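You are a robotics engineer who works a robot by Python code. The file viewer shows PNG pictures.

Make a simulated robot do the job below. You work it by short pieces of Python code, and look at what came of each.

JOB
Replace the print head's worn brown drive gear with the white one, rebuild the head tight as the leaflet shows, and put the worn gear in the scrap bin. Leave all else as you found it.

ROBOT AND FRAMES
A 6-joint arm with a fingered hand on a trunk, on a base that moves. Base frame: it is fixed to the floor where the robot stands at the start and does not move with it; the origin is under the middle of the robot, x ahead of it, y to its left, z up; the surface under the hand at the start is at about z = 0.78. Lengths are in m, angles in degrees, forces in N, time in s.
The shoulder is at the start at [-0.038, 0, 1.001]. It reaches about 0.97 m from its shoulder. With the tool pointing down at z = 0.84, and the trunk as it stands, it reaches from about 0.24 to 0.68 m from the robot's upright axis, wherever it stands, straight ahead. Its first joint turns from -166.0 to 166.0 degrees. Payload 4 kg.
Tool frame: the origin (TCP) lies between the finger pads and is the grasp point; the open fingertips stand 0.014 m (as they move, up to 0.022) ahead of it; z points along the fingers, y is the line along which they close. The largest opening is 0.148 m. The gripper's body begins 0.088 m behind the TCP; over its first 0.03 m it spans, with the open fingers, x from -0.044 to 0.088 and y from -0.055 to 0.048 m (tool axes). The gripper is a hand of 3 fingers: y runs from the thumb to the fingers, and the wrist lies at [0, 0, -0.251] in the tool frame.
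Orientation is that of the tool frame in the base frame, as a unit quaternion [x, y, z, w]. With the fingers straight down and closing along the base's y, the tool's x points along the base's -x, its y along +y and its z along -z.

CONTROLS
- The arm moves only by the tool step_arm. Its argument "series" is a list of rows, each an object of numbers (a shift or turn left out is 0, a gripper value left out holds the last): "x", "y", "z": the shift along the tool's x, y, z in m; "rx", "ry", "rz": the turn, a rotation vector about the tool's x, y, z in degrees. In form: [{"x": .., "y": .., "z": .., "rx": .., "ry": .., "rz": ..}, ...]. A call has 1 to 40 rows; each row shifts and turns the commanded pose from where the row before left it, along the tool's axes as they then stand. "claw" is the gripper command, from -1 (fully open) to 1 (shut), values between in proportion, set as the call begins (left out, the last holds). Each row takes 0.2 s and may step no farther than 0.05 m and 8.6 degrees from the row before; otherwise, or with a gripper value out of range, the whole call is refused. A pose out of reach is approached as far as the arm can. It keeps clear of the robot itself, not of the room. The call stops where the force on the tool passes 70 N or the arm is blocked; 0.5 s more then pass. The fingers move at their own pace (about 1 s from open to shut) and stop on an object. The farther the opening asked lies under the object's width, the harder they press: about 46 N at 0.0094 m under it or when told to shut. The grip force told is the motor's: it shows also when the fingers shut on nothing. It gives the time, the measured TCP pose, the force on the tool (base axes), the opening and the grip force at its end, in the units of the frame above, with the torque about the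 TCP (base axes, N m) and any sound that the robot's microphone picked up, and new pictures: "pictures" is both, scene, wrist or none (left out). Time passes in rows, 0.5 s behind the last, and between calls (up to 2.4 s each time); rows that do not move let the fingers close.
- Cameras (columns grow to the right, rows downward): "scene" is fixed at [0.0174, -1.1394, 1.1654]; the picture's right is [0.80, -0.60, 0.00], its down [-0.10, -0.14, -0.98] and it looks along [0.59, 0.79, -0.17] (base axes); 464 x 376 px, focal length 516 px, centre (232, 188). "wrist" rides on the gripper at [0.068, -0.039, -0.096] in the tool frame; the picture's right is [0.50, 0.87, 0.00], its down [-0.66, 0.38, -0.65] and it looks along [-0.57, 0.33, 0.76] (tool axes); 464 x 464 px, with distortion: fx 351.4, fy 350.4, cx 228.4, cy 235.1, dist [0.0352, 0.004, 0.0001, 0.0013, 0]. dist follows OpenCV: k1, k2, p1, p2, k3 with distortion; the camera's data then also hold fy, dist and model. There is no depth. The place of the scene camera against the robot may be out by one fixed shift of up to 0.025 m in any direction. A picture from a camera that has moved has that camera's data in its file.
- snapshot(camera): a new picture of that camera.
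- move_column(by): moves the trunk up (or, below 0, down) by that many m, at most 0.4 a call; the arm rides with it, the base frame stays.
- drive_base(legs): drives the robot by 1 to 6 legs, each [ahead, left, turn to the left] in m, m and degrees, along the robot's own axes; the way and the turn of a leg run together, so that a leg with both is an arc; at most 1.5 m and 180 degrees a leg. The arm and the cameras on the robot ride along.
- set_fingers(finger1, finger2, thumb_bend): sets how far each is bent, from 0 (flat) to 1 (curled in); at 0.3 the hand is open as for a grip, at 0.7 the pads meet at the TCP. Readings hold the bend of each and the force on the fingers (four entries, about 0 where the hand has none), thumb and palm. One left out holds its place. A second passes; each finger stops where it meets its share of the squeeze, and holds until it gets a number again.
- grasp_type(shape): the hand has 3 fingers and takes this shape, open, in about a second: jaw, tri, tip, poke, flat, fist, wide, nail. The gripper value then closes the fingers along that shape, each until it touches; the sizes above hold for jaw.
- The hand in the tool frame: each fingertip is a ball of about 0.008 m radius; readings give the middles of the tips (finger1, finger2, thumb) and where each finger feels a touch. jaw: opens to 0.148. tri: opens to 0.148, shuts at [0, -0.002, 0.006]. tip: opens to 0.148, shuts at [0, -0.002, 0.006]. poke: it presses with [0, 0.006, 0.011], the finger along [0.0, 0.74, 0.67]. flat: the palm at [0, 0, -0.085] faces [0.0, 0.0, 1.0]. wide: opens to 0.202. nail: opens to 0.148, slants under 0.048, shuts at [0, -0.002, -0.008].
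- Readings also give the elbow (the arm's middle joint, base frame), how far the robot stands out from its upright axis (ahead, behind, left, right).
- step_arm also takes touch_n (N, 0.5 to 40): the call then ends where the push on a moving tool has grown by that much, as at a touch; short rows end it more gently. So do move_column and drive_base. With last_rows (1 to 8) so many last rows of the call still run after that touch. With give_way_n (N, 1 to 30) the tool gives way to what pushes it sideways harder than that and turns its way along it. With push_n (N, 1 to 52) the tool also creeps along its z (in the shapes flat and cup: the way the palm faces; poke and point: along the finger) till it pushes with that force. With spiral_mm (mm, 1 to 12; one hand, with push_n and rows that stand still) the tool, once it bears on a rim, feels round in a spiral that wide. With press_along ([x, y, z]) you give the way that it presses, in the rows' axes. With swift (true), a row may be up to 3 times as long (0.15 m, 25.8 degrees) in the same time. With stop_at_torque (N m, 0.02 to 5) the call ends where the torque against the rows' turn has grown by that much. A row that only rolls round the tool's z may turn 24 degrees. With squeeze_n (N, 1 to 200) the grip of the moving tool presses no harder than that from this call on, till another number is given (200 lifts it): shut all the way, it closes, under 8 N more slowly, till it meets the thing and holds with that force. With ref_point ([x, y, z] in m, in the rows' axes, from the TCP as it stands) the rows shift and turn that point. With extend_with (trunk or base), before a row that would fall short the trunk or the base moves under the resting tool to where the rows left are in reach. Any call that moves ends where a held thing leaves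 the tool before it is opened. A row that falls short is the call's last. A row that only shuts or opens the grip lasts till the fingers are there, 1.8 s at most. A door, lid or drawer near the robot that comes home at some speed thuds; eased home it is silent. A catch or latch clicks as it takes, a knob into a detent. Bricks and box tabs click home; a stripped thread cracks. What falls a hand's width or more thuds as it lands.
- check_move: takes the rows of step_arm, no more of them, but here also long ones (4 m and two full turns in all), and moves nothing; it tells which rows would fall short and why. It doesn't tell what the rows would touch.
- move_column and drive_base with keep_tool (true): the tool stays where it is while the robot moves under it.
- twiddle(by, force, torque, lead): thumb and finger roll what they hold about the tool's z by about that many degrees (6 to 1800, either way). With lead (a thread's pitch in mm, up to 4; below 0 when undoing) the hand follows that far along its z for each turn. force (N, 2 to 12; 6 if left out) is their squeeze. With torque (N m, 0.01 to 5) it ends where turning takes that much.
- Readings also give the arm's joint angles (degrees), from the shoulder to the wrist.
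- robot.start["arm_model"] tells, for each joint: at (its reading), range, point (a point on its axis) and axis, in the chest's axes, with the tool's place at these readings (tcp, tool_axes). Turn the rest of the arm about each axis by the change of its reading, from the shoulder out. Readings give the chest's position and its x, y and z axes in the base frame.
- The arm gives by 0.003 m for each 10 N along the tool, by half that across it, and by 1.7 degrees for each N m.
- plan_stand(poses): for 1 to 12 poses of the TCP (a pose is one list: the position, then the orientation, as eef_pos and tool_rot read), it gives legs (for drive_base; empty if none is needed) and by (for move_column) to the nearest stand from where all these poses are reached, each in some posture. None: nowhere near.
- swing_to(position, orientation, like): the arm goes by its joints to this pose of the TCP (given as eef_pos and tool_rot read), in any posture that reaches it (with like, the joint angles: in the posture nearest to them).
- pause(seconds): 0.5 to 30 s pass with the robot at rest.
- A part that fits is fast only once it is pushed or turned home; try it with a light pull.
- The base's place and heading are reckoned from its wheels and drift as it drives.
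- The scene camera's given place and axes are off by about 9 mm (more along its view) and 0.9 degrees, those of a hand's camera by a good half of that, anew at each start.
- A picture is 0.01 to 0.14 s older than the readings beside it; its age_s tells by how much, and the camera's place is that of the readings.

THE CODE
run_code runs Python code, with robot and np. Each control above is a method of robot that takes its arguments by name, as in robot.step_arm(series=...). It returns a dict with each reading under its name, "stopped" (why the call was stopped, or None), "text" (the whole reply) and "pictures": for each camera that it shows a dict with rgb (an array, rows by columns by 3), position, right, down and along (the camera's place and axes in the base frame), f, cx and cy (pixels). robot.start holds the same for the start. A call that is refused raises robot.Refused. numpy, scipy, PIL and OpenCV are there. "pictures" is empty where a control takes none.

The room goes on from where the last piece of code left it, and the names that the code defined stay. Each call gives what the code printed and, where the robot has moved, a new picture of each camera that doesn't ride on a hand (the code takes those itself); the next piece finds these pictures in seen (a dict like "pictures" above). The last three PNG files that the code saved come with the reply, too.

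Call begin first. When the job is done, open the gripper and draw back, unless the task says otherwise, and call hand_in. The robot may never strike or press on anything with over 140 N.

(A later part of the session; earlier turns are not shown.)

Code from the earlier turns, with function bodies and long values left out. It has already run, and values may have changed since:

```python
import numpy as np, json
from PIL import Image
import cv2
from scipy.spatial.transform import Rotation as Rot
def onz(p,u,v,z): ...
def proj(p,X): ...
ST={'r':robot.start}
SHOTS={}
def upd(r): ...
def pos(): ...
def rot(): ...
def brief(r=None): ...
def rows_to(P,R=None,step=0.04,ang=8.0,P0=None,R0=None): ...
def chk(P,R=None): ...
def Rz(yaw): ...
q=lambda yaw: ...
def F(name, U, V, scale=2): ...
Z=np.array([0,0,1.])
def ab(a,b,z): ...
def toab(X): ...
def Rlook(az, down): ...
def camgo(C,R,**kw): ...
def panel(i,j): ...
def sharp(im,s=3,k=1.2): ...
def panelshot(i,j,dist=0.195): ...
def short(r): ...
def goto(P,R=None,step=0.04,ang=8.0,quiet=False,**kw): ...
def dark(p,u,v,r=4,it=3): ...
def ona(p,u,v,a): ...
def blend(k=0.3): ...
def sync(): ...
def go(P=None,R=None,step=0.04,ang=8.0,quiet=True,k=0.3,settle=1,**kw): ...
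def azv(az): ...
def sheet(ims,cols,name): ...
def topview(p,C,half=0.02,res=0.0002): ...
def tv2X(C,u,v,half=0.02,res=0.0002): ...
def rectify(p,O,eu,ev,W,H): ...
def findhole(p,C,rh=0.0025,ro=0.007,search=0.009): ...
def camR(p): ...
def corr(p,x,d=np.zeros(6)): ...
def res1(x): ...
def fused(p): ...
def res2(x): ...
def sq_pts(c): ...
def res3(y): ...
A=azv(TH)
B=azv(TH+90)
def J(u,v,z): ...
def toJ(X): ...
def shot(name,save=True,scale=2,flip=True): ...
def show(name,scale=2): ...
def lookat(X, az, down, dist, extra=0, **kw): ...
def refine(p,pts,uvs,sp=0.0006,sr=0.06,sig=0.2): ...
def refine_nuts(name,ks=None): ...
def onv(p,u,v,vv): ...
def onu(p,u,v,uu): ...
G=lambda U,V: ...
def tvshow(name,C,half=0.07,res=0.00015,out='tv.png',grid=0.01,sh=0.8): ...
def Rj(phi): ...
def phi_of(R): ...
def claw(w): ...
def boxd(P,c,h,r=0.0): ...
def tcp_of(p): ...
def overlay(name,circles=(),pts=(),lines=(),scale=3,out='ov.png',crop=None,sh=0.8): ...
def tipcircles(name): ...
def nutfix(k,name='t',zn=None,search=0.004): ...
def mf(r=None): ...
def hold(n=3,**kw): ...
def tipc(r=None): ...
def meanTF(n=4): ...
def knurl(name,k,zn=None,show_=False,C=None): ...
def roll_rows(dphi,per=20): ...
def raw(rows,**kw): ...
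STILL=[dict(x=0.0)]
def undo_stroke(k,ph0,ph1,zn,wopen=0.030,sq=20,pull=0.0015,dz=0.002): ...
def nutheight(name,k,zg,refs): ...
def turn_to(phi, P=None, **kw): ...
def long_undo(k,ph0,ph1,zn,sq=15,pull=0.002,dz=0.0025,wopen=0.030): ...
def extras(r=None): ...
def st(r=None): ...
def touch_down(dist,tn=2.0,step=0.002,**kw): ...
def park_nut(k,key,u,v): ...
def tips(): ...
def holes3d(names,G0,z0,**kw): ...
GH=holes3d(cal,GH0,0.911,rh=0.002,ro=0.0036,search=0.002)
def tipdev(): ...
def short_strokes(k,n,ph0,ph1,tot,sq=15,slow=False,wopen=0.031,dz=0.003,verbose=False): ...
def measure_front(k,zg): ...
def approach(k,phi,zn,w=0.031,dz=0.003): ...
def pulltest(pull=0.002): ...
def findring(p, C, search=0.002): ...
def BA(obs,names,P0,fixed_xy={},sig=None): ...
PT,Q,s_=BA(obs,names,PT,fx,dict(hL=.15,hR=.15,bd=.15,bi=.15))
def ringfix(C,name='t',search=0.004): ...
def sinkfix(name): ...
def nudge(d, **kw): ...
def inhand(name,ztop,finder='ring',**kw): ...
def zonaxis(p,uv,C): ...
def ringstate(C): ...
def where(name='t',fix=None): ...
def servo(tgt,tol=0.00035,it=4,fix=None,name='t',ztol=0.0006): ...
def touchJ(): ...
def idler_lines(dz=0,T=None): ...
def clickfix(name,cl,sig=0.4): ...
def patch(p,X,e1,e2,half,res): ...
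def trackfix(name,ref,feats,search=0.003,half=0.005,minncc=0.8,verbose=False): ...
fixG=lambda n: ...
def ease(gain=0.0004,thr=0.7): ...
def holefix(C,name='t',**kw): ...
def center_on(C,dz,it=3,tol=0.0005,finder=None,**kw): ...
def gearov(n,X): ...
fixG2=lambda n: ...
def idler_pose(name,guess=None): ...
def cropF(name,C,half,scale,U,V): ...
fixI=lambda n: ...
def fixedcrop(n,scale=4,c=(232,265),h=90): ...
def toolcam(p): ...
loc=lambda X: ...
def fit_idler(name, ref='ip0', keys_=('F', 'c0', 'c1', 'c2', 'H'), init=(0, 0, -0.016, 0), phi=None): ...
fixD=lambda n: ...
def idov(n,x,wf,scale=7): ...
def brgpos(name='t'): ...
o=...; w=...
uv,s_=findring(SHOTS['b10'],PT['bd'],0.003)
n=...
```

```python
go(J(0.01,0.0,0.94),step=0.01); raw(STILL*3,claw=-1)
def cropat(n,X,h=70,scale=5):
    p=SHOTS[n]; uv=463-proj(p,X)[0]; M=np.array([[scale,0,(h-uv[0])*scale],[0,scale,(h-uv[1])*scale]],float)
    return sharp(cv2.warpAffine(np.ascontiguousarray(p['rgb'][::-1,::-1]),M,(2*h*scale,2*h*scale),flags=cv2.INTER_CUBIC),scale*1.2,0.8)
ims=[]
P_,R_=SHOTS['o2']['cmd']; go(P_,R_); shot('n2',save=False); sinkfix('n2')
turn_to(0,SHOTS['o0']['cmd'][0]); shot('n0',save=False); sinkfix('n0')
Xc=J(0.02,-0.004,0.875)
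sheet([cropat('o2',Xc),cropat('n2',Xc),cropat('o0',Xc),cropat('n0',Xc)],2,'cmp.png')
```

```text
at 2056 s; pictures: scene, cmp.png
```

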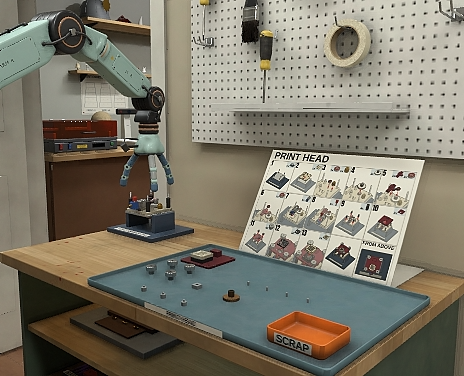

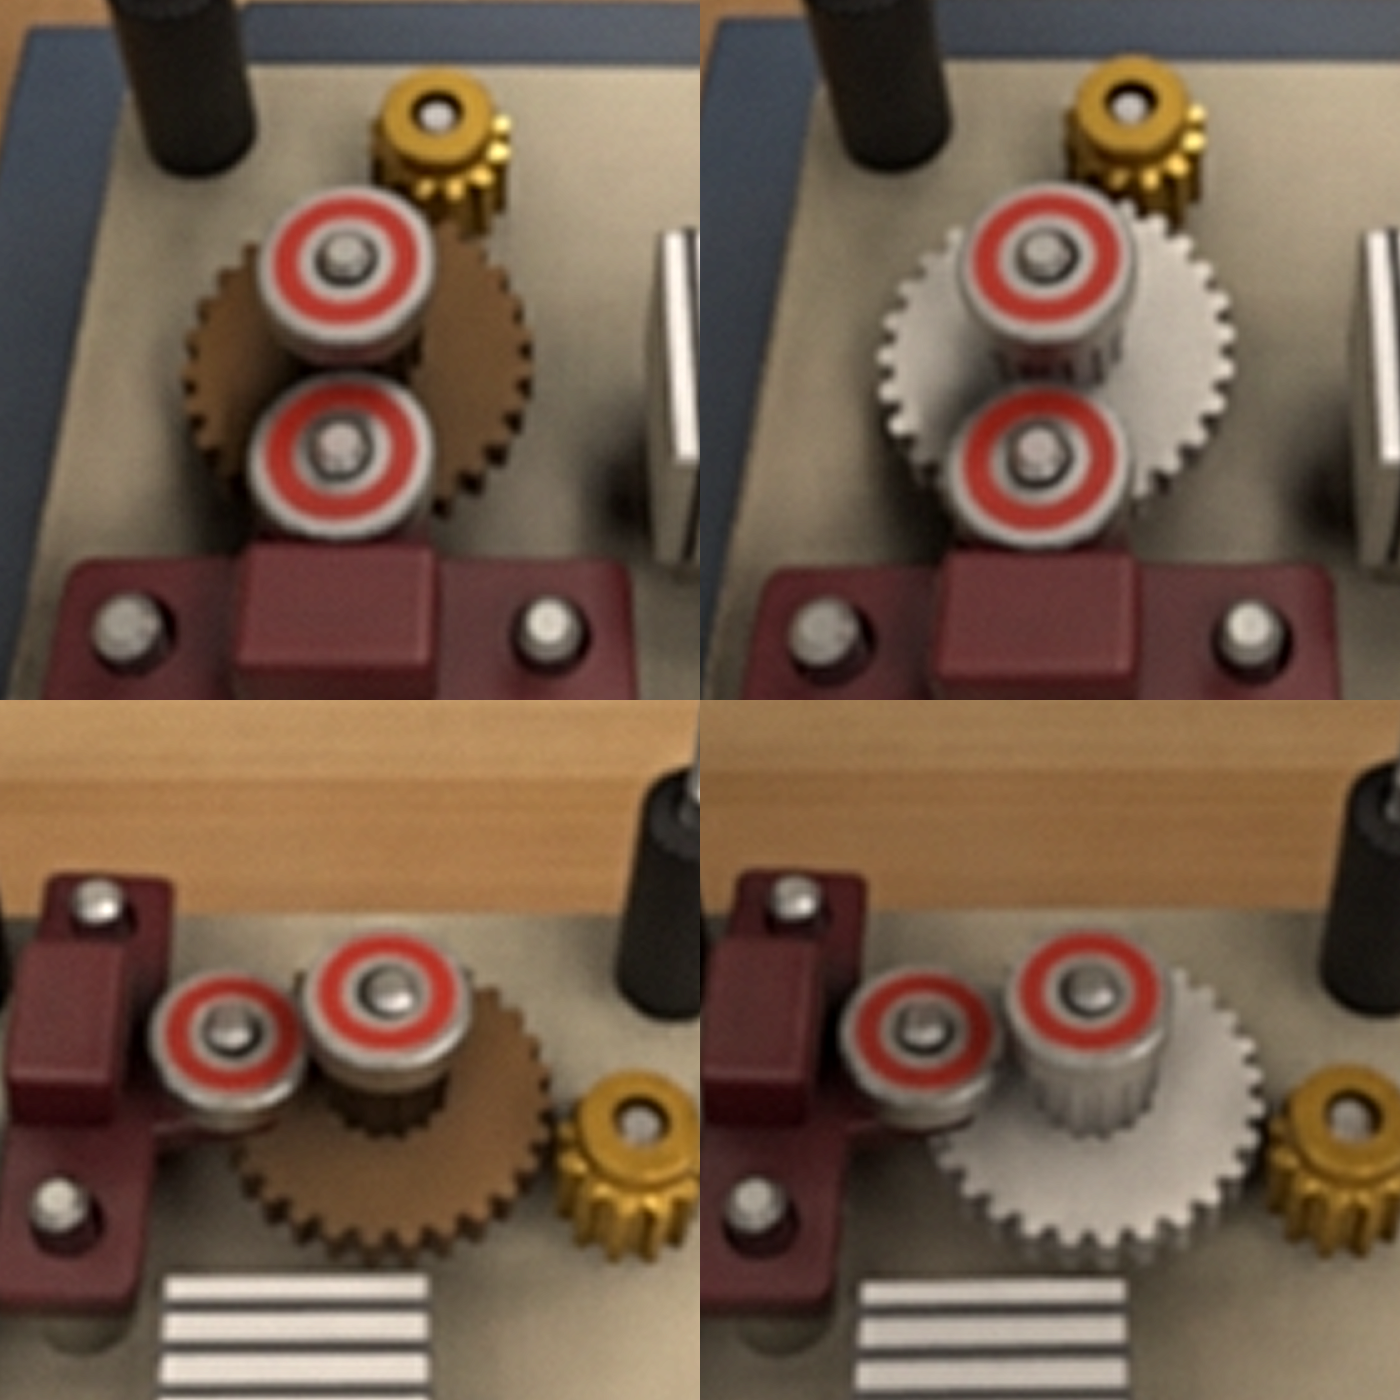

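```python
go(J(-0.03,0,0.965)); shot('n5',scale=2)
go(J(-0.072,-0.18,0.965),settle=0); go(J(-0.072,-0.345,0.90),settle=0); go(J(-0.072,-0.345,0.85),step=0.02); st()
shot('cw0',scale=2)
T,R=tcp_of(SHOTS['cvp']); print((toJ(T)*1000).round(1),phi_of(R))
for n in ['cv0','cv1','cv2','cv3','cv4','cv5','cv6','cv7']:
    T,R=tcp_of(SHOTS[n]); print(n,(toJ(T)*1000).round(1),round(phi_of(R),1),SHOTS[n]['r']['opening'])
print([(toJ(g)*1000).round(2) for g in GH] if not isinstance(GH,dict) else {k:(toJ(g)*1000).round(2) for k,g in GH.items()})
```

```text
t 2060.6 J [ -70.4 -344.8  849.5] F [-0.3  0.8  0.5] T [0.01, 0.0, 0.02] open 0.1474 gf 0.1 ff [0.0, 0.0, 0.0, 0.0, 0.0, 0.1] j7 -86.4 
[-120.1 -343.7  860. ] -0.07143776229784266
cv0 [-19.8  -0.  962.9] -0.2 0.1461
cv1 [ 23.8  -1.6 927.5] -0.3 0.0363
cv2 [ 28.8  -0.2 910.4] -0.1 0.0404
cv3 [ 29.   -0.2 910.5] -0.1 0.0244
cv4 [ 28.7   0.4 913.7] -0.1 0.0237
cv5 [ 29.3  -0.2 917.6] -0.1 0.0242
cv6 [ 29.5  -0.7 927. ] -0.1 0.0237
cv7 [ -71.4 -344.1  830.5] -0.1 0.0243
{'gFL': array([-38.14,  15.99, 911.09]), 'gFR': array([-38.11, -16.04, 910.82]), 'gBL': array([ -6.13,  15.98, 910.85]), 'gBR': array([ -6.2 , -15.99, 911.09])}
at 2061 s; pictures: scene, n5.png, cw0.png
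```

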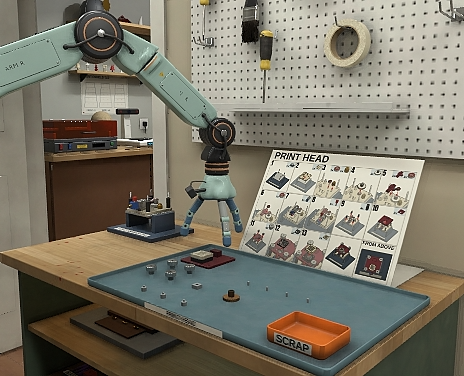

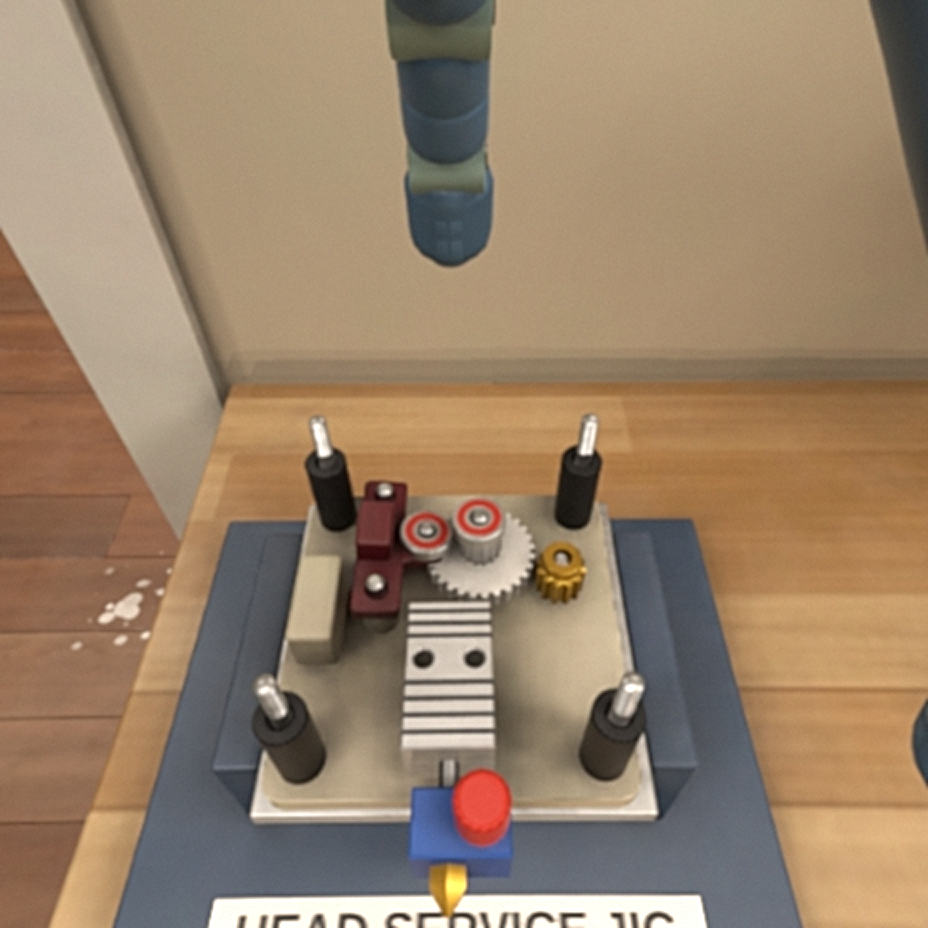

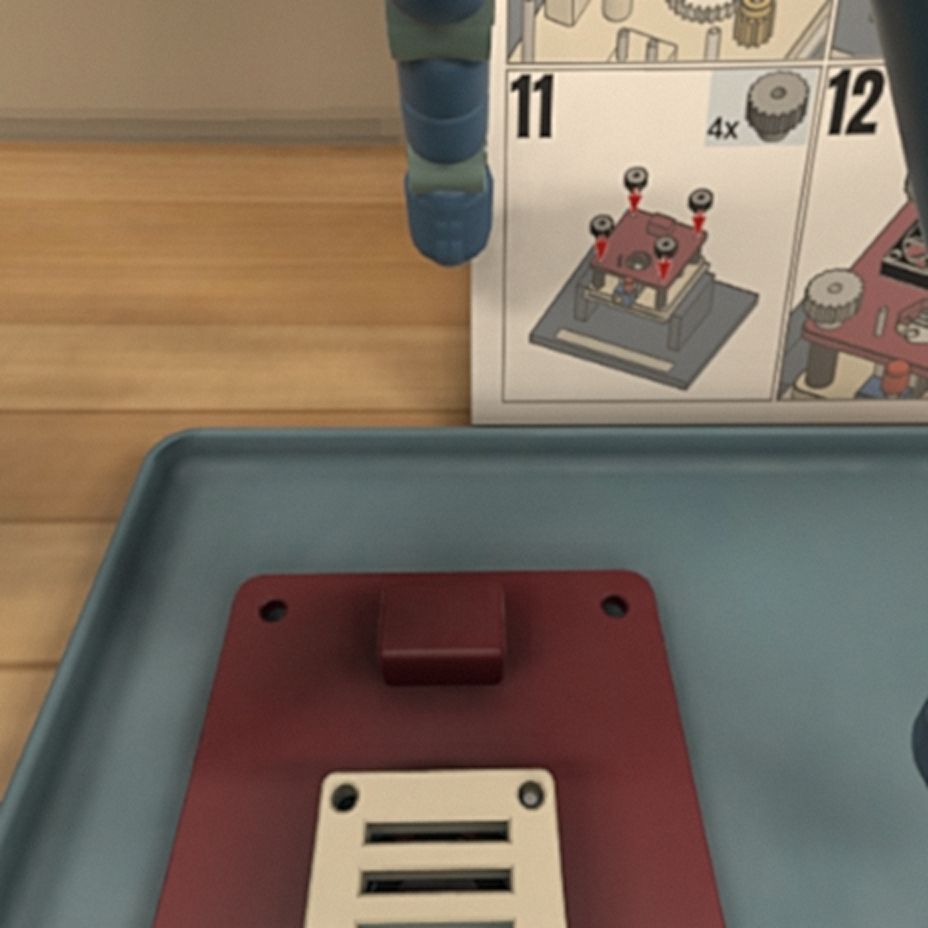

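```python
hb=[toJ(onz(*F('cw0',U,V),0.789))*1000 for U,V in [(273,610),(614,605)]]; print(hb)
hg=[toJ(onz(*F('cw0',U,V),0.806))*1000 for U,V in [(344,797),(531,795)]]; print(hg)
hh=[toJ(onz(*F('cw0',U,V),0.803))*1000 for U,V in [(380,652),(505,650),(384,582),(502,580)]]; print(hh)
sheet([cv2.resize(np.ascontiguousarray(SHOTS[n]['rgb'][::-1,::-1]),None,fx=1.5,fy=1.5,interpolation=cv2.INTER_CUBIC) for n in ['cv2','cv3','cv5','cv6']],2,'cmp.png')
```

```text
[array([ -62.2919, -303.4982,  789.    ]), array([ -61.3462, -383.6655,  789.    ])]
[array([-107.7469, -327.7802,  806.    ]), array([-107.6028, -360.2028,  806.    ])]
[array([ -79.6664, -331.3236,  803.    ]), array([ -79.3532, -356.8009,  803.    ]), array([ -63.3129, -330.8328,  803.    ]), array([ -62.9247, -356.7241,  803.    ])]
at 2061 s; pictures: cmp.png
```

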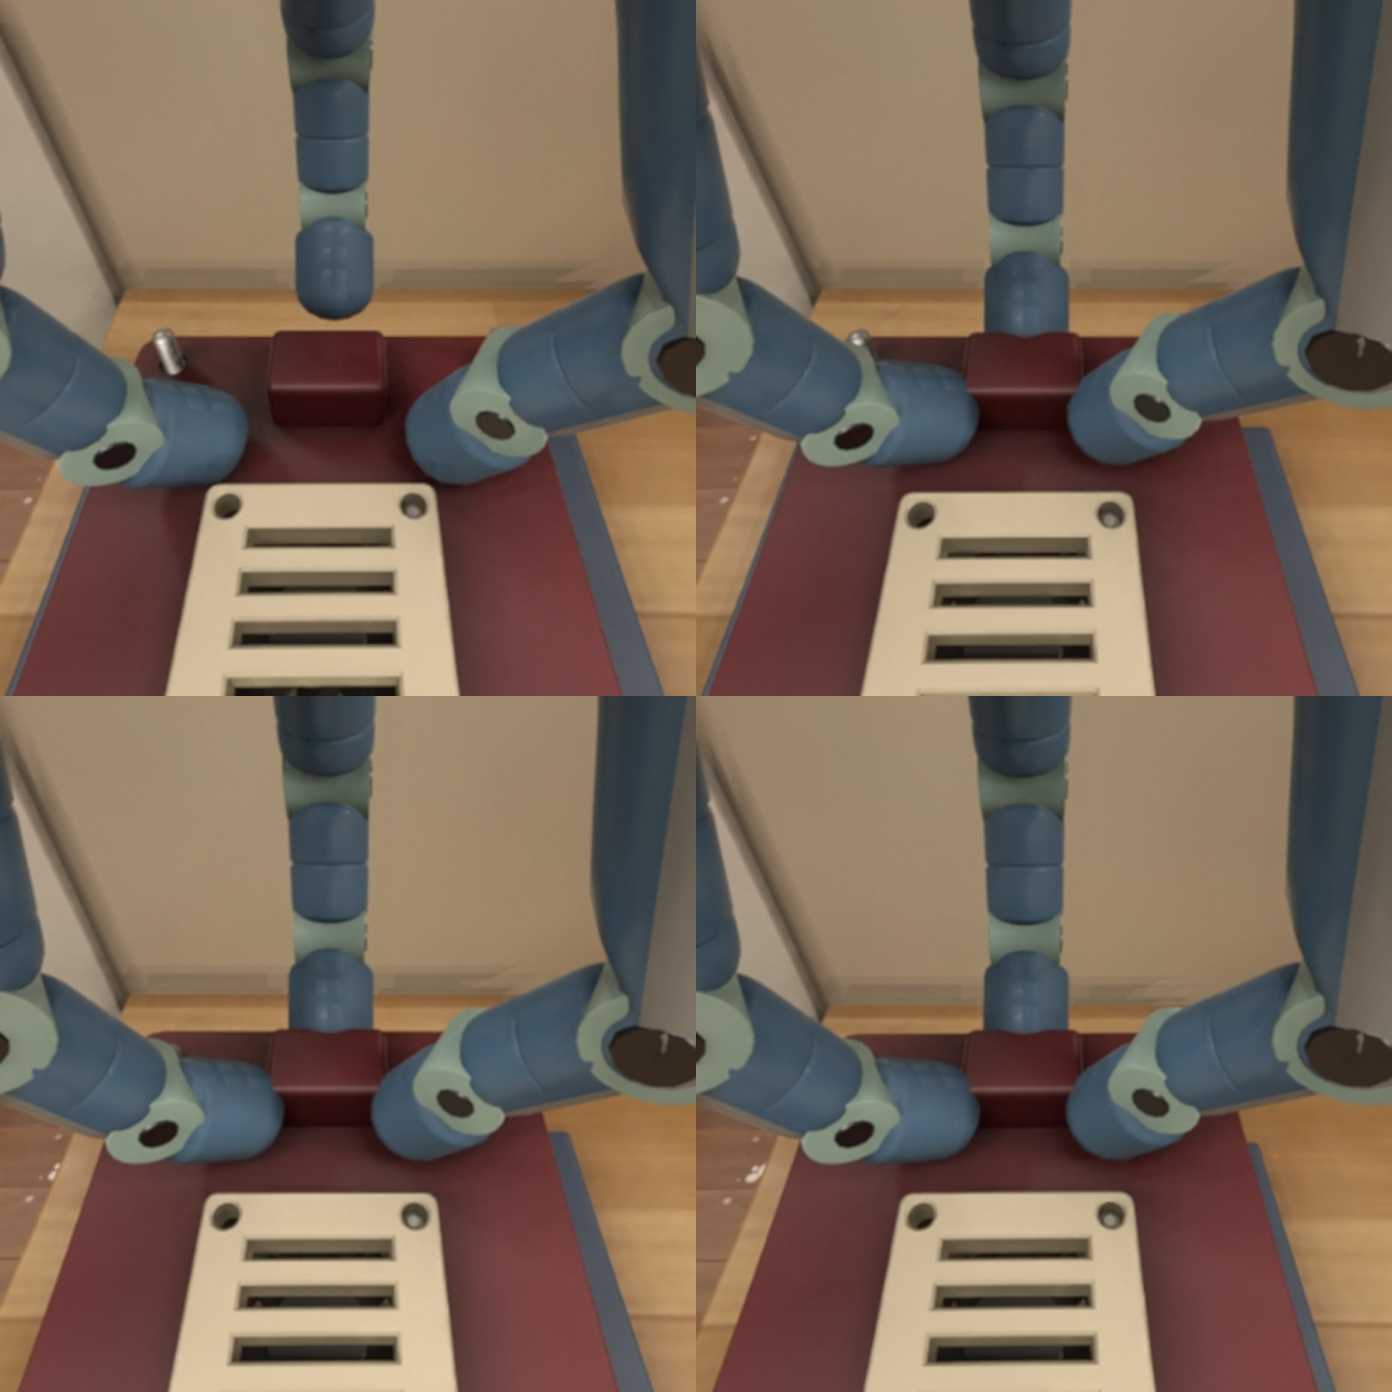

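```python
raw(STILL*3,claw=claw(0.040))
go(J(-0.0725,-0.3438,0.825),Rj(0.5),step=0.01)
shot('cw1',scale=2); st()
```

```text
t 2064.4 J [ -74.4 -343.7  824.6] F [ 0.6 -0.5  1. ] T [0.01, 0.02, 0.01] open 0.0401 gf 0.0 ff [0.1, 0.0, 0.0, 0.0, 0.1, 0.0] j7 -86.9
at 2064 s; pictures: scene, cw1.png
```

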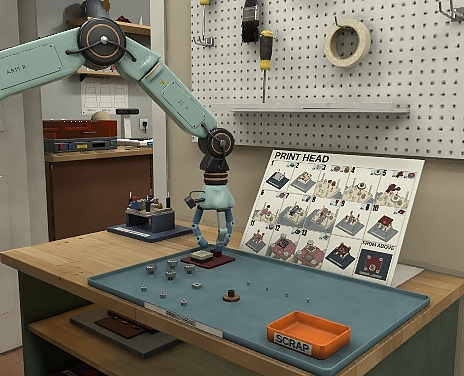

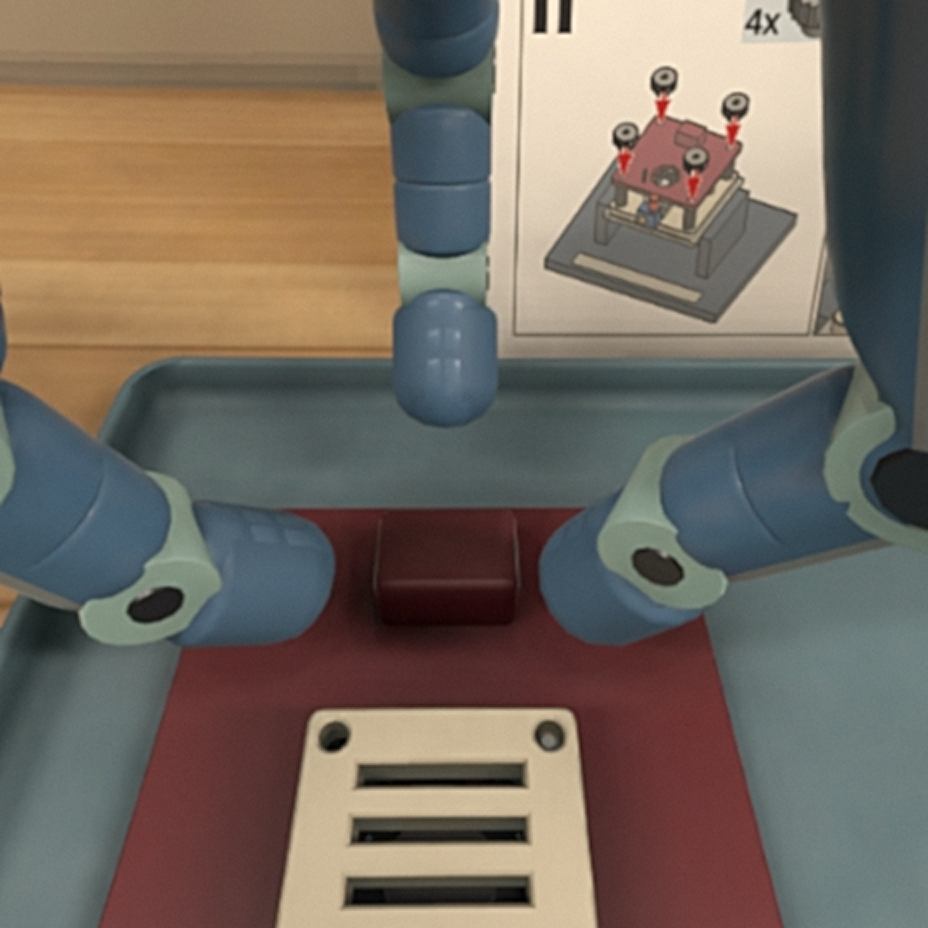

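```python
def hole_uv(p,uv0,r=9):
    g=cv2.cvtColor(p['rgb'],cv2.COLOR_RGB2GRAY).astype(float); u,v=uv0
    yy,xx=np.mgrid[:464,:464]
    for _ in range(4):
        rr=np.hypot(xx-u,(yy-v)*1.15); hi=np.percentile(g[(rr<r+4)&(rr>r)],70)
        w=(g<hi*0.8)&(rr<r+1); u=xx[w].mean(); v=yy[w].mean()
    return u,v
def relcover(name,zg,guess):
    p=SHOTS[name]; T,R=tcp_of(p)
    G=[toJ(onz(p,*hole_uv(p,F(name,*g)[1:]),zg)) for g in guess]
    m=(G[0]+G[1])/2; d=G[0]-G[1]; yaw=np.degrees(np.arctan2(-d[0],d[1]))
    return ((toJ(T)-m)*1000).round(2),round(np.linalg.norm(d)*1000,2),round(yaw-phi_of(R),2)
print('cv2',relcover('cv2',0.911,[(303,673),(551,673)]))
print('cv3',relcover('cv3',0.911,[(299,687),(552,687)]))
print('cw1',relcover('cw1',0.806,[(334,736),(549,735)]))
```

```text
cv2 (array([34.18, -0.54, -0.63]), np.float64(31.94), np.float64(0.12))
cv3 (array([35.79, -0.53, -0.54]), np.float64(32.3), np.float64(-0.01))
cw1 (array([35.06,  1.07, 18.71]), np.float64(32.04), np.float64(0.18))
at 2064 s; pictures: none, as the robot has not moved
```

```python
nudge([0,-0.0012,-0.008]); r=touch_down(0.011,tn=3,step=0.003); raw(STILL*2)
shot('cw2',scale=2); print('cw2',relcover('cw2',0.806,[(303,678),(551,678)])); st(); tips()
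```

```text
touch_down: no touch t 2066.2 J [ -72.7 -345.2  806.5] F [0.  0.1 0.4] T [0.01, 0.0, 0.0] open 0.0401 gf 0.1 ff [0.0, 0.0, 0.1, 0.0, 0.1, 0.0] j7 -86.9 
cw2 (array([35.22, -0.23,  0.25]), np.float64(32.28), np.float64(0.05))
t 2066.7 J [ -72.8 -345.1  806.6] F [-0.   0.   0.2] T [0.0, 0.01, 0.0] open 0.0401 gf 0.0 ff [0.0, 0.1, 0.1, 0.0, 0.0, 0.0] j7 -86.9 
tips r [26.9 27.3 28.2] ang [ 31. 153. -90.] z [5.  5.9 6.2] ff [0.0, 0.1, 0.1, 0.0, 0.0, 0.0] bend [0.6, 0.6, 0.59]
at 2067 s; pictures: scene, cw2.png
```

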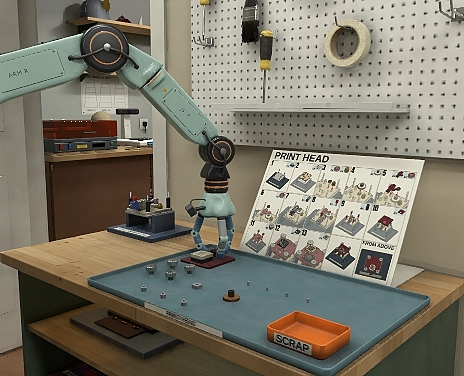

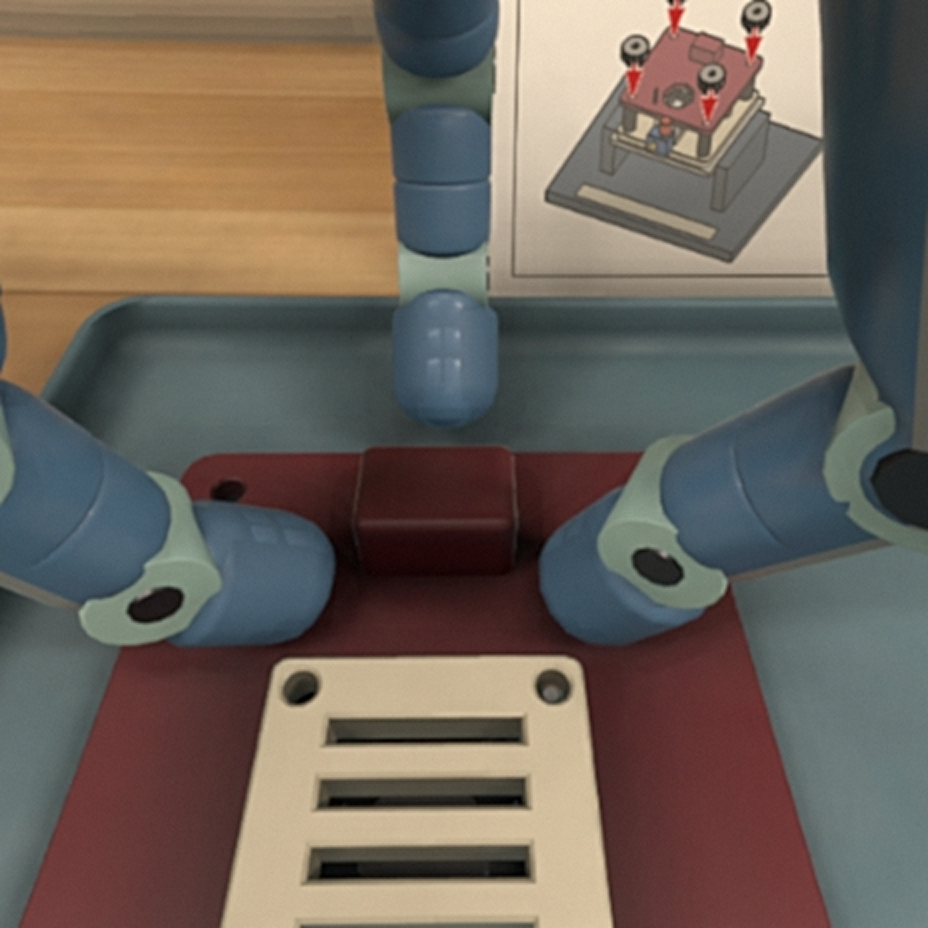

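```python
nudge([0,0,-0.0006])
raw(STILL*8,claw=1,squeeze_n=10); st(); tips()
raw(STILL*4,claw=1,squeeze_n=20); st(); tips()
shot('cw3',save=False); print('cw3',relcover('cw3',0.806,[(299,687),(552,687)]))
raw([dict(z=-0.002)]*8+STILL*3); st(); tips()
shot('cw4',scale=2)
a=SHOTS['cw4']['rgb'][::-1,::-1].astype(float); b=SHOTS['cv6']['rgb'][::-1,::-1].astype(float)
Image.fromarray(cv2.resize(((a+b)/2).astype(np.uint8),None,fx=2,fy=2,interpolation=cv2.INTER_CUBIC)).save('cmp.png')
for n in ['cv3','cv5','cv6','cv7','cw3','cw4']: print(n,[np.round(hole_uv(SHOTS[n],F(n,*g)[1:]),1) for g in [(300,692),(552,692)]])
```

```text
t 2069.6 J [ -72.9 -344.4  805.7] F [ 0.2 -0.3  0.2] T [0.0, -0.03, -0.01] open 0.0249 gf 6.5 ff [5.8, 4.4, 0.1, 0.0, 5.6, 0.1] j7 -87.0 
tips r [23.7 14.5 20.1] ang [ 31. 149. -90.] z [4.6 5.6 6. ] ff [5.8, 4.4, 0.1, 0.0, 5.6, 0.1] bend [0.62, 0.67, 0.63]
t 2070.5 J [ -72.8 -344.4  805.7] F [-0.1 -0.   0. ] T [0.0, 0.0, 0.0] open 0.025 gf 13.5 ff [11.5, 9.9, 0.0, 0.0, 11.8, 0.0] j7 -87.0 
tips r [22.2 13.1 18.9] ang [ 31. 148. -90.] z [4.6 4.  5. ] ff [11.5, 9.9, 0.0, 0.0, 11.8, 0.0] bend [0.62, 0.68, 0.63]
cw3 (array([36.01, -1.71, -0.94]), np.float64(32.49), np.float64(-0.59))
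t 2072.8 J [ -71.9 -344.9  821.7] F [ 0.1  0.  -0.8] T [-0.02, -0.04, -0.01] open 0.0246 gf 20.3 ff [16.7, 14.0, 0.1, 0.0, 15.9, 0.1] j7 -86.9 
tips r [22.3 11.4 18.9] ang [ 30. 146. -90.] z [5.6 4.3 5. ] ff [16.7, 14.0, 0.1, 0.0, 15.9, 0.1] bend [0.63, 0.69, 0.63]
cv3 [array([314.2, 119. ]), array([186.5, 119.7])]
cv5 [array([312.4, 116.9]), array([186.9, 117.8])]
cv6 [array([312.9, 116.8]), array([186.6, 117.2])]
cv7 [array([311.7, 116.5]), array([184.8, 116.9])]
cw3 [array([319.9, 119.3]), array([191.9, 118.3])]
cw4 [array([316.8, 112.5]), array([190.1, 115. ])]
at 2073 s; pictures: scene, cw4.png, cmp.png
```

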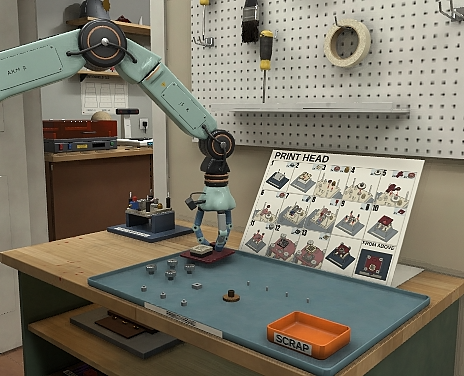

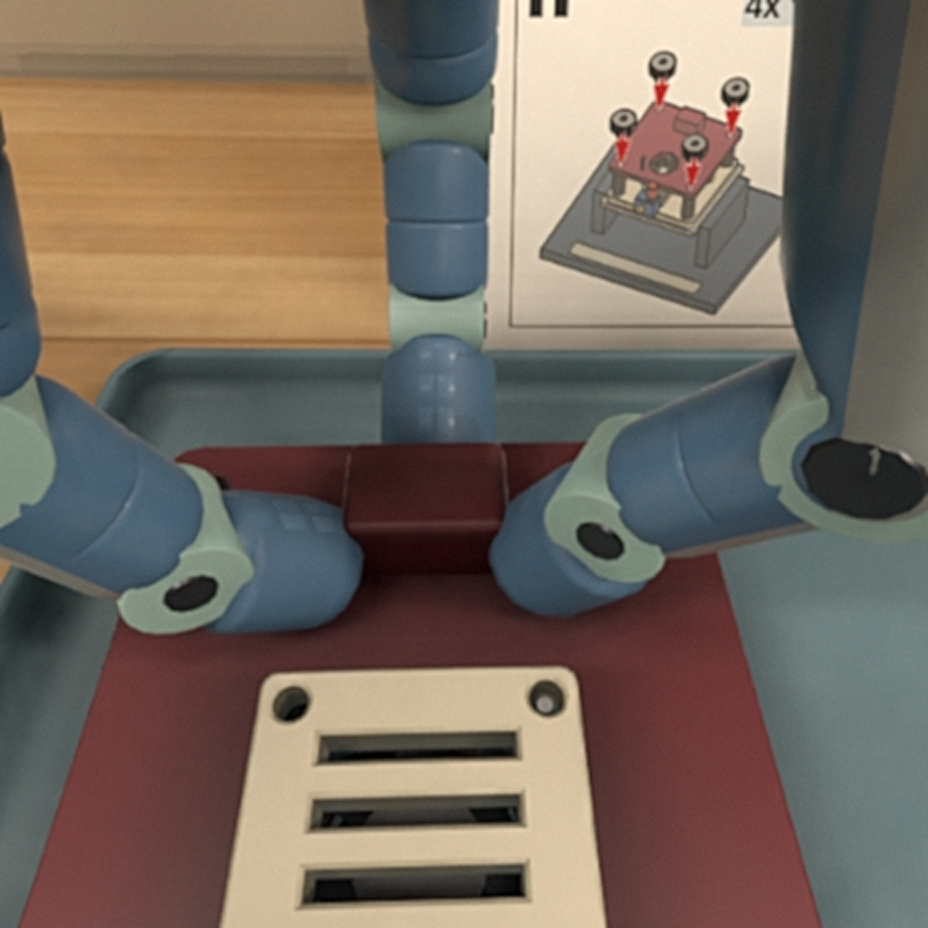

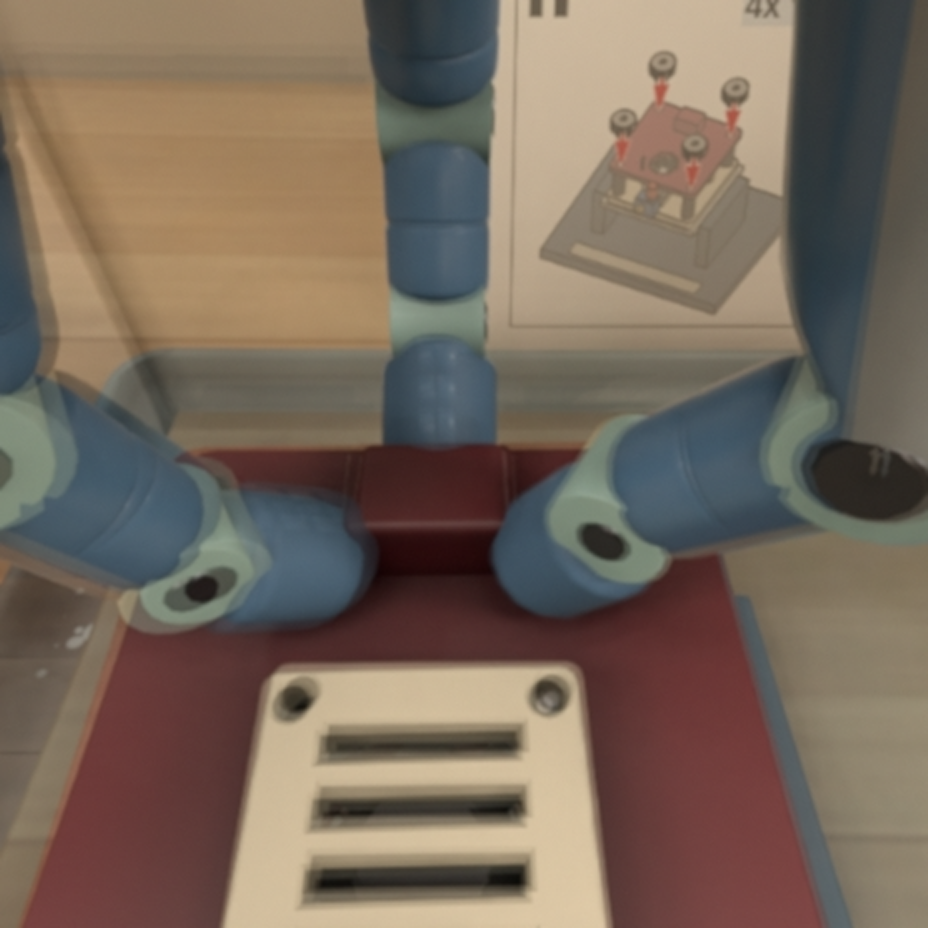

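```python
from scipy.ndimage import map_coordinates, gaussian_filter
from scipy.optimize import least_squares
MJ=np.stack([A,B,Z],1)
# cover frame: origin at centre of top face; x=u,y=v,z up (metres)
def cov2w(Xc,pose): return pose[0]+pose[1].apply(np.atleast_2d(Xc))
def edge_pt(p,X,dirv,ch,w=5):
    uv=proj(p,X)[0]; d=proj(p,X+0.001*dirv)[0]-uv; d/=np.linalg.norm(d); n=np.array([-d[1],d[0]])
    s=np.arange(-w,w+0.01,0.25); prof=0
    for t in (-2,-1,0,1,2):
        q=uv+t*d+s[:,None]*n; prof=prof+map_coordinates(ch,[q[:,1],q[:,0]],order=1,mode='nearest')
    g=np.gradient(prof); return uv,n,s,g
def chans(p):
    im=p['rgb'].astype(float); im=gaussian_filter(im,(0.7,0.7,0)); 
    return dict(g=im[...,1], r=im[...,0]-im[...,1]*1.6)
# reference pose in cw2
p=SHOTS['cw2']; uvs=[hole_uv(p,F('cw2',*g)[1:]) for g in [(303,685),(551,685)]]
zz=np.linspace(0.803,0.809,61); ds=[np.linalg.norm(onz(p,*uvs[0],z)-onz(p,*uvs[1],z)) for z in zz]; zg=np.interp(0.032,ds[::-1],zz[::-1])
G=[onz(p,*uv,zg) for uv in uvs]; ey=(G[0]-G[1])/0.032; ey/=np.linalg.norm(ey); ex=np.cross(ey,Z)
Rc=Rot.from_matrix(np.stack([ex,ey,Z],1)); Oc=(G[0]+G[1])/2+0.00615*ex-0.017*Z
POSE={'cw2':(Oc,Rc)}; print(zg,toJ(Oc)*1000)
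def w2c(X,pose): return pose[1].inv().apply(X-pose[0])
def onc(name,U,V,zc): return (w2c(onz(*F(name,U,V),POSE[name][0][2]+zc),POSE[name])*1000).round(2)
for lab,U,V,zc in [('BLhole',227,490,0),('left',110,680,0),('left',30,905,0),('right',750,660,0),('right',824,905,0),('back',280,455,0),('back',580,453,0),('gl',262,720,.017),('gl',226,905,.017),('gr',589,720,.017),('gr',609,905,.017),('gb',430,656,.017),('s1',430,746,.017),('s2',430,810,.017),('s3',430,882,.017),('hfoot',440,575,0)]:
    print(lab,onc('cw2',U,V,zc))
```

```text
0.8069459363330579 [-102.5168 -344.2816  789.9459]
BLhole [39.31 40.26  0.  ]
left [ 2.4  49.41  0.  ]
left [-26.29  49.08   0.  ]
right [  5.35 -49.13   0.  ]
right [-26.65 -49.55   0.  ]
back [48.07 31.91  0.  ]
back [ 48.5  -27.16   0.  ]
gl [-10.35  20.16  17.  ]
gl [-29.45  19.98  17.  ]
gr [-10.48 -20.18  17.  ]
gr [-29.63 -20.05  17.  ]
gb [-2.1  -0.21 17.  ]
s1 [-13.59  -0.66  17.  ]
s2 [-20.62  -0.94  17.  ]
s3 [-27.6   -1.23  17.  ]
hfoot [20.63 -0.3   0.  ]
at 2073 s; pictures: none, as the robot has not moved
```

```python
POSE['cw2']=(Oc-0.0007*ex,Rc)   # centre by the corner hole
ED=[]
ux,uy=np.array([1.,0,0]),np.array([0,1.,0])
for u in (0,-6,-12,-18,-24): ED+= [([u,49.3,0],ux,'r'),([u,-49.3,0],ux,'r')]
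for v in (20,26,32,38,-20,-26,-32): ED.append(([49,v,0],uy,'r'))
for u in (-7,-12,-17,-22,-27): ED+= [([u,20.1,17],ux,'g'),([u,-20.1,17],ux,'g')]
for v in (-14,-7,0,7,14): ED.append(([-1.4,v,17],uy,'g'))
for u in (-12.9,-19.9,-26.9):
    for v in (-9,0,9): ED.append(([u,v,17],uy,'g'))
def peak(s,g,sign):
    y=g*sign; i=int(np.clip(y.argmax(),1,len(y)-2)); den=y[i-1]-2*y[i]+y[i+1]
    return s[i]+(0.125*(y[i-1]-y[i+1])/den if den<0 else 0),y[i]
p=SHOTS['cw2']; ch=chans(p); MODEL=[]
for Xc,d,c in ED:
    Xc=np.array(Xc)/1000; X=cov2w(Xc,POSE['cw2'])[0]; uv,n,s,g=edge_pt(p,X,Rc.apply(d),ch[c],3)
    sign=np.sign(g[np.abs(g).argmax()]); o,a=peak(s,g,sign); q=uv+o*n
    MODEL.append((w2c(onz(p,q[0],q[1],X[2]),POSE['cw2']),d,c,sign))
print(np.array([m[0] for m in MODEL]).round(4)[:,:2].T*1000)
def covfit(name,pose0,ws=(9,4,3),verbose=True):
    p=SHOTS[name]; ch=chans(p); pose=pose0
    for w in ws:
        obs=[]
        for Xc,d,c,sign in MODEL:
            X=cov2w(Xc,pose)[0]; uv,n,s,g=edge_pt(p,X,pose[1].apply(d),ch[c],w)
            if uv.min()<4 or uv.max()>460: continue
            o,a=peak(s,g,sign); obs.append((Xc,uv+o*n,n))
        Xs=np.array([o[0] for o in obs]);Q=np.array([o[1] for o in obs]);N=np.array([o[2] for o in obs])
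        mk=lambda x:(pose[0]+x[:3]/1000,Rot.from_rotvec(np.radians(x[3:]))*pose[1])
        f=lambda x:((proj(p,cov2w(Xs,mk(x)))-Q)*N).sum(1)
        s_=least_squares(f,np.zeros(6),loss='soft_l1',f_scale=0.3); pose=mk(s_.x)
    POSE[name]=pose; T,R=tcp_of(p)
    rel=(R.inv().apply(pose[0]-T),R.inv()*pose[1])
    if verbose:
        H=cov2w(np.array([[40,40,0],[40,-40,0],[-40,40,0],[-40,-40,0]])/1000,pose)
        print(name,'res',np.median(np.abs(s_.fun)).round(2),np.abs(s_.fun).max().round(1),'rot',np.degrees((Rot.from_matrix(MJ.T)*pose[1]).as_rotvec()).round(2),'holes-TCP',[(toab(h-T)*1000).round(1).tolist() for h in H])
    return rel
REL={}
REL['cw2']=covfit('cw2',POSE['cw2'])
def guess(name,rel):
    T,R=tcp_of(SHOTS[name]); return (T+R.apply(rel[0]),R*rel[1])
for n in ['cv2','cv3','cv6','cw3','cw4']: REL[n]=covfit(n,guess(n,REL['cw2']))
```

```text
[[  0.1   0.   -5.9  -5.9 -11.9 -11.9 -17.9 -17.9 -23.9 -23.9  49.2  49.7  49.2  49.2  49.6  49.6  49.6  -7.   -7.  -12.  -12.  -17.  -17.  -22.
  -22.  -27.  -27.   -1.4  -1.4  -1.3  -1.6  -1.6 -12.6 -12.6 -12.6 -19.7 -19.7 -19.6 -26.5 -26.6 -26.6]
 [ 49.6 -49.5  49.6 -49.5  49.6 -49.5  49.6 -49.5  49.6 -49.6  20.   26.1  32.   38.  -20.  -26.1 -32.1  20.1 -20.1  20.1 -20.   20.1 -20.1  20.1
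  -20.1  20.1 -20.1 -14.   -7.    0.    7.   14.   -9.    0.    9.   -9.    0.    9.   -9.    0.    9. ]]
cw2 res 0.03 0.2 rot [-0.01  0.03  0.43] holes-TCP [[9.5, 40.5, -16.3], [10.1, -39.5, -16.3], [-70.5, 39.9, -16.3], [-69.9, -40.1, -16.3]]
cv2 res 0.12 0.7 rot [-0.06 -0.12 -0.21] holes-TCP [[11.7, 40.3, -16.7], [11.5, -39.7, -16.6], [-68.3, 40.6, -16.9], [-68.5, -39.4, -16.8]]
cv3 res 0.12 1.9 rot [-0.07 -0.89 -0.31] holes-TCP [[10.1, 40.2, -15.6], [9.7, -39.8, -15.5], [-69.8, 40.7, -16.8], [-70.3, -39.3, -16.7]]
cv6 res 0.14 1.2 rot [-0.26 -1.88 -0.14] holes-TCP [[9.7, 40.2, -15.5], [9.5, -39.8, -15.1], [-70.2, 40.4, -18.1], [-70.4, -39.6, -17.8]]
cw3 res 0.14 2.9 rot [-0.02 -0.88  0.32] holes-TCP [[9.0, 42.0, -14.2], [9.5, -38.0, -14.2], [-71.0, 41.6, -15.4], [-70.5, -38.4, -15.4]]
cw4 res 0.18 2.1 rot [ 0.22 -3.58  1.19] holes-TCP [[8.1, 42.0, -13.2], [9.8, -37.9, -13.5], [-71.7, 40.4, -18.2], [-70.0, -39.6, -18.5]]
at 2073 s; pictures: none, as the robot has not moved
```

```python
go(J(-0.072,-0.345,0.90),step=0.015,settle=0); go(J(-0.06,-0.25,0.965),step=0.025,settle=0); go(J(0.029,0.0,0.965),step=0.025); raw(STILL*2); st(); tips()
shot('cw5',save=False); rel=covfit('cw5',guess('cw5',REL['cw4']))
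RJ=Rot.from_matrix(MJ)
def hand_for(rel,ztop,pitch=-0.5,du=0,dv=0):
    Rcw=RJ*Rot.from_euler('y',pitch,degrees=True); Rh=Rcw*rel[1].inv(); return J(du,dv,ztop)-Rh.apply(rel[0]),Rh
P_,R_=hand_for(rel,0.922); print((toJ(P_)*1000).round(1),phi_of(R_),toab(R_.apply([0,0,1])))
go(P_,R_,step=0.01,ang=2); raw(STILL*2); st()
shot('cw6',scale=2); rel=covfit('cw6',guess('cw6',rel)); print(toJ(POSE['cw6'][0])*1000)
```

```text
t 2079.2 J [ 29.3  -1.3 965.9] F [-0.1 -0.1 -0.9] T [0.0, 0.0, 0.0] open 0.0244 gf 20.0 ff [19.1, 12.1, 0.1, 0.0, 19.0, 0.0] j7 -52.7 
tips r [21.5 12.  18.9] ang [ 28. 152. -90.] z [5.1 4.4 5. ] ff [19.1, 12.1, 0.1, 0.0, 19.0, 0.0] bend [0.63, 0.69, 0.63]
cw5 res 0.13 3.0 rot [ 0.76 -2.77  1.06] holes-TCP [[8.1, 42.0, -13.2], [9.6, -38.0, -14.2], [-71.8, 40.6, -17.1], [-70.3, -39.4, -18.1]]
[ 31.7  -1.7 936.4] -0.7000563696497235 [-0.0352 -0.0084 -0.9993]
t 2080.7 J [ 31.9  -1.1 936.5] F [-0.2  0.3 -1. ] T [0.02, -0.05, 0.01] open 0.0248 gf 19.6 ff [19.4, 12.4, 0.0, 0.1, 19.7, 0.1] j7 -51.5 
cw6 res 0.12 3.0 rot [-0.4  -0.37 -0.17] holes-TCP [[8.5, 41.6, -14.3], [8.3, -38.4, -13.8], [-71.5, 41.8, -14.8], [-71.7, -38.2, -14.3]]
[ -0.4879  -0.2607 922.882 ]
at 2081 s; pictures: scene, cw6.png
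```

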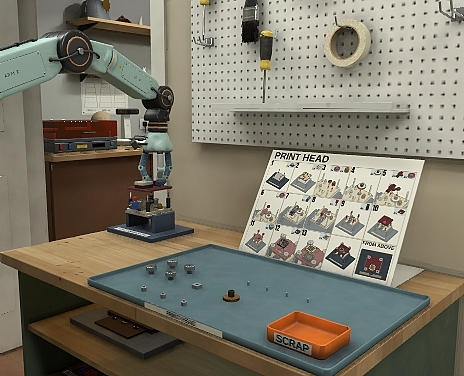

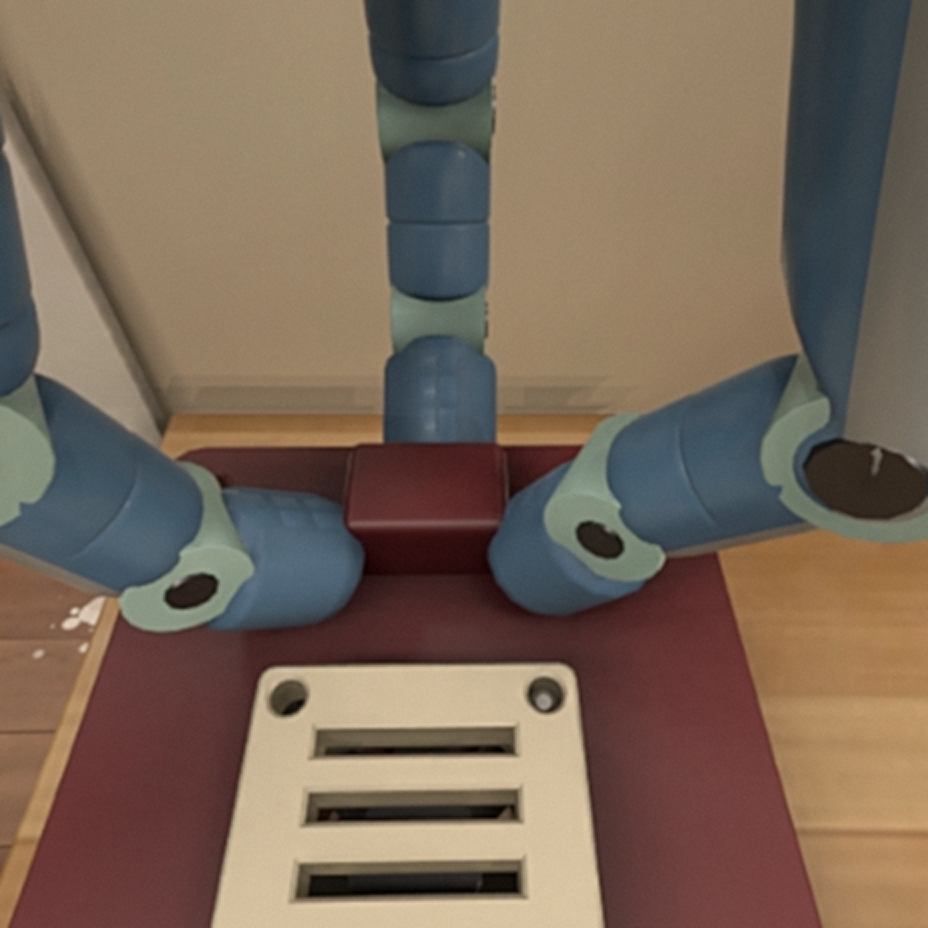

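```python
nudge([0.0003,0.0002,-0.006])
r=touch_down(0.010,tn=2.0,step=0.001); raw(STILL*3); st()
shot('cw7',scale=2); rel=covfit('cw7',guess('cw7',rel)); print(toJ(POSE['cw7'][0])*1000)
```

```text
touch_down: no touch t 2083.9 J [ 30.4  -1.4 921.1] F [-0.7  0.7 -0.3] T [0.0, -0.01, 0.0] open 0.0246 gf 19.3 ff [20.3, 10.6, 0.1, 0.1, 20.5, 0.1] j7 -51.4 
t 2084.7 J [ 30.3  -1.4 921.2] F [-0.1 -0.  -0.7] T [0.0, -0.02, 0.0] open 0.0243 gf 20.0 ff [20.2, 10.3, 0.1, 0.1, 20.2, 0.0] j7 -51.4 
cw7 res 0.12 2.2 rot [-0.23  0.81  0.18] holes-TCP [[8.1, 41.7, -14.5], [8.4, -38.3, -14.2], [-71.9, 41.5, -13.4], [-71.6, -38.5, -13.0]]
[ -0.9355   0.2462 907.2343]
at 2085 s; pictures: scene, cw7.png
```

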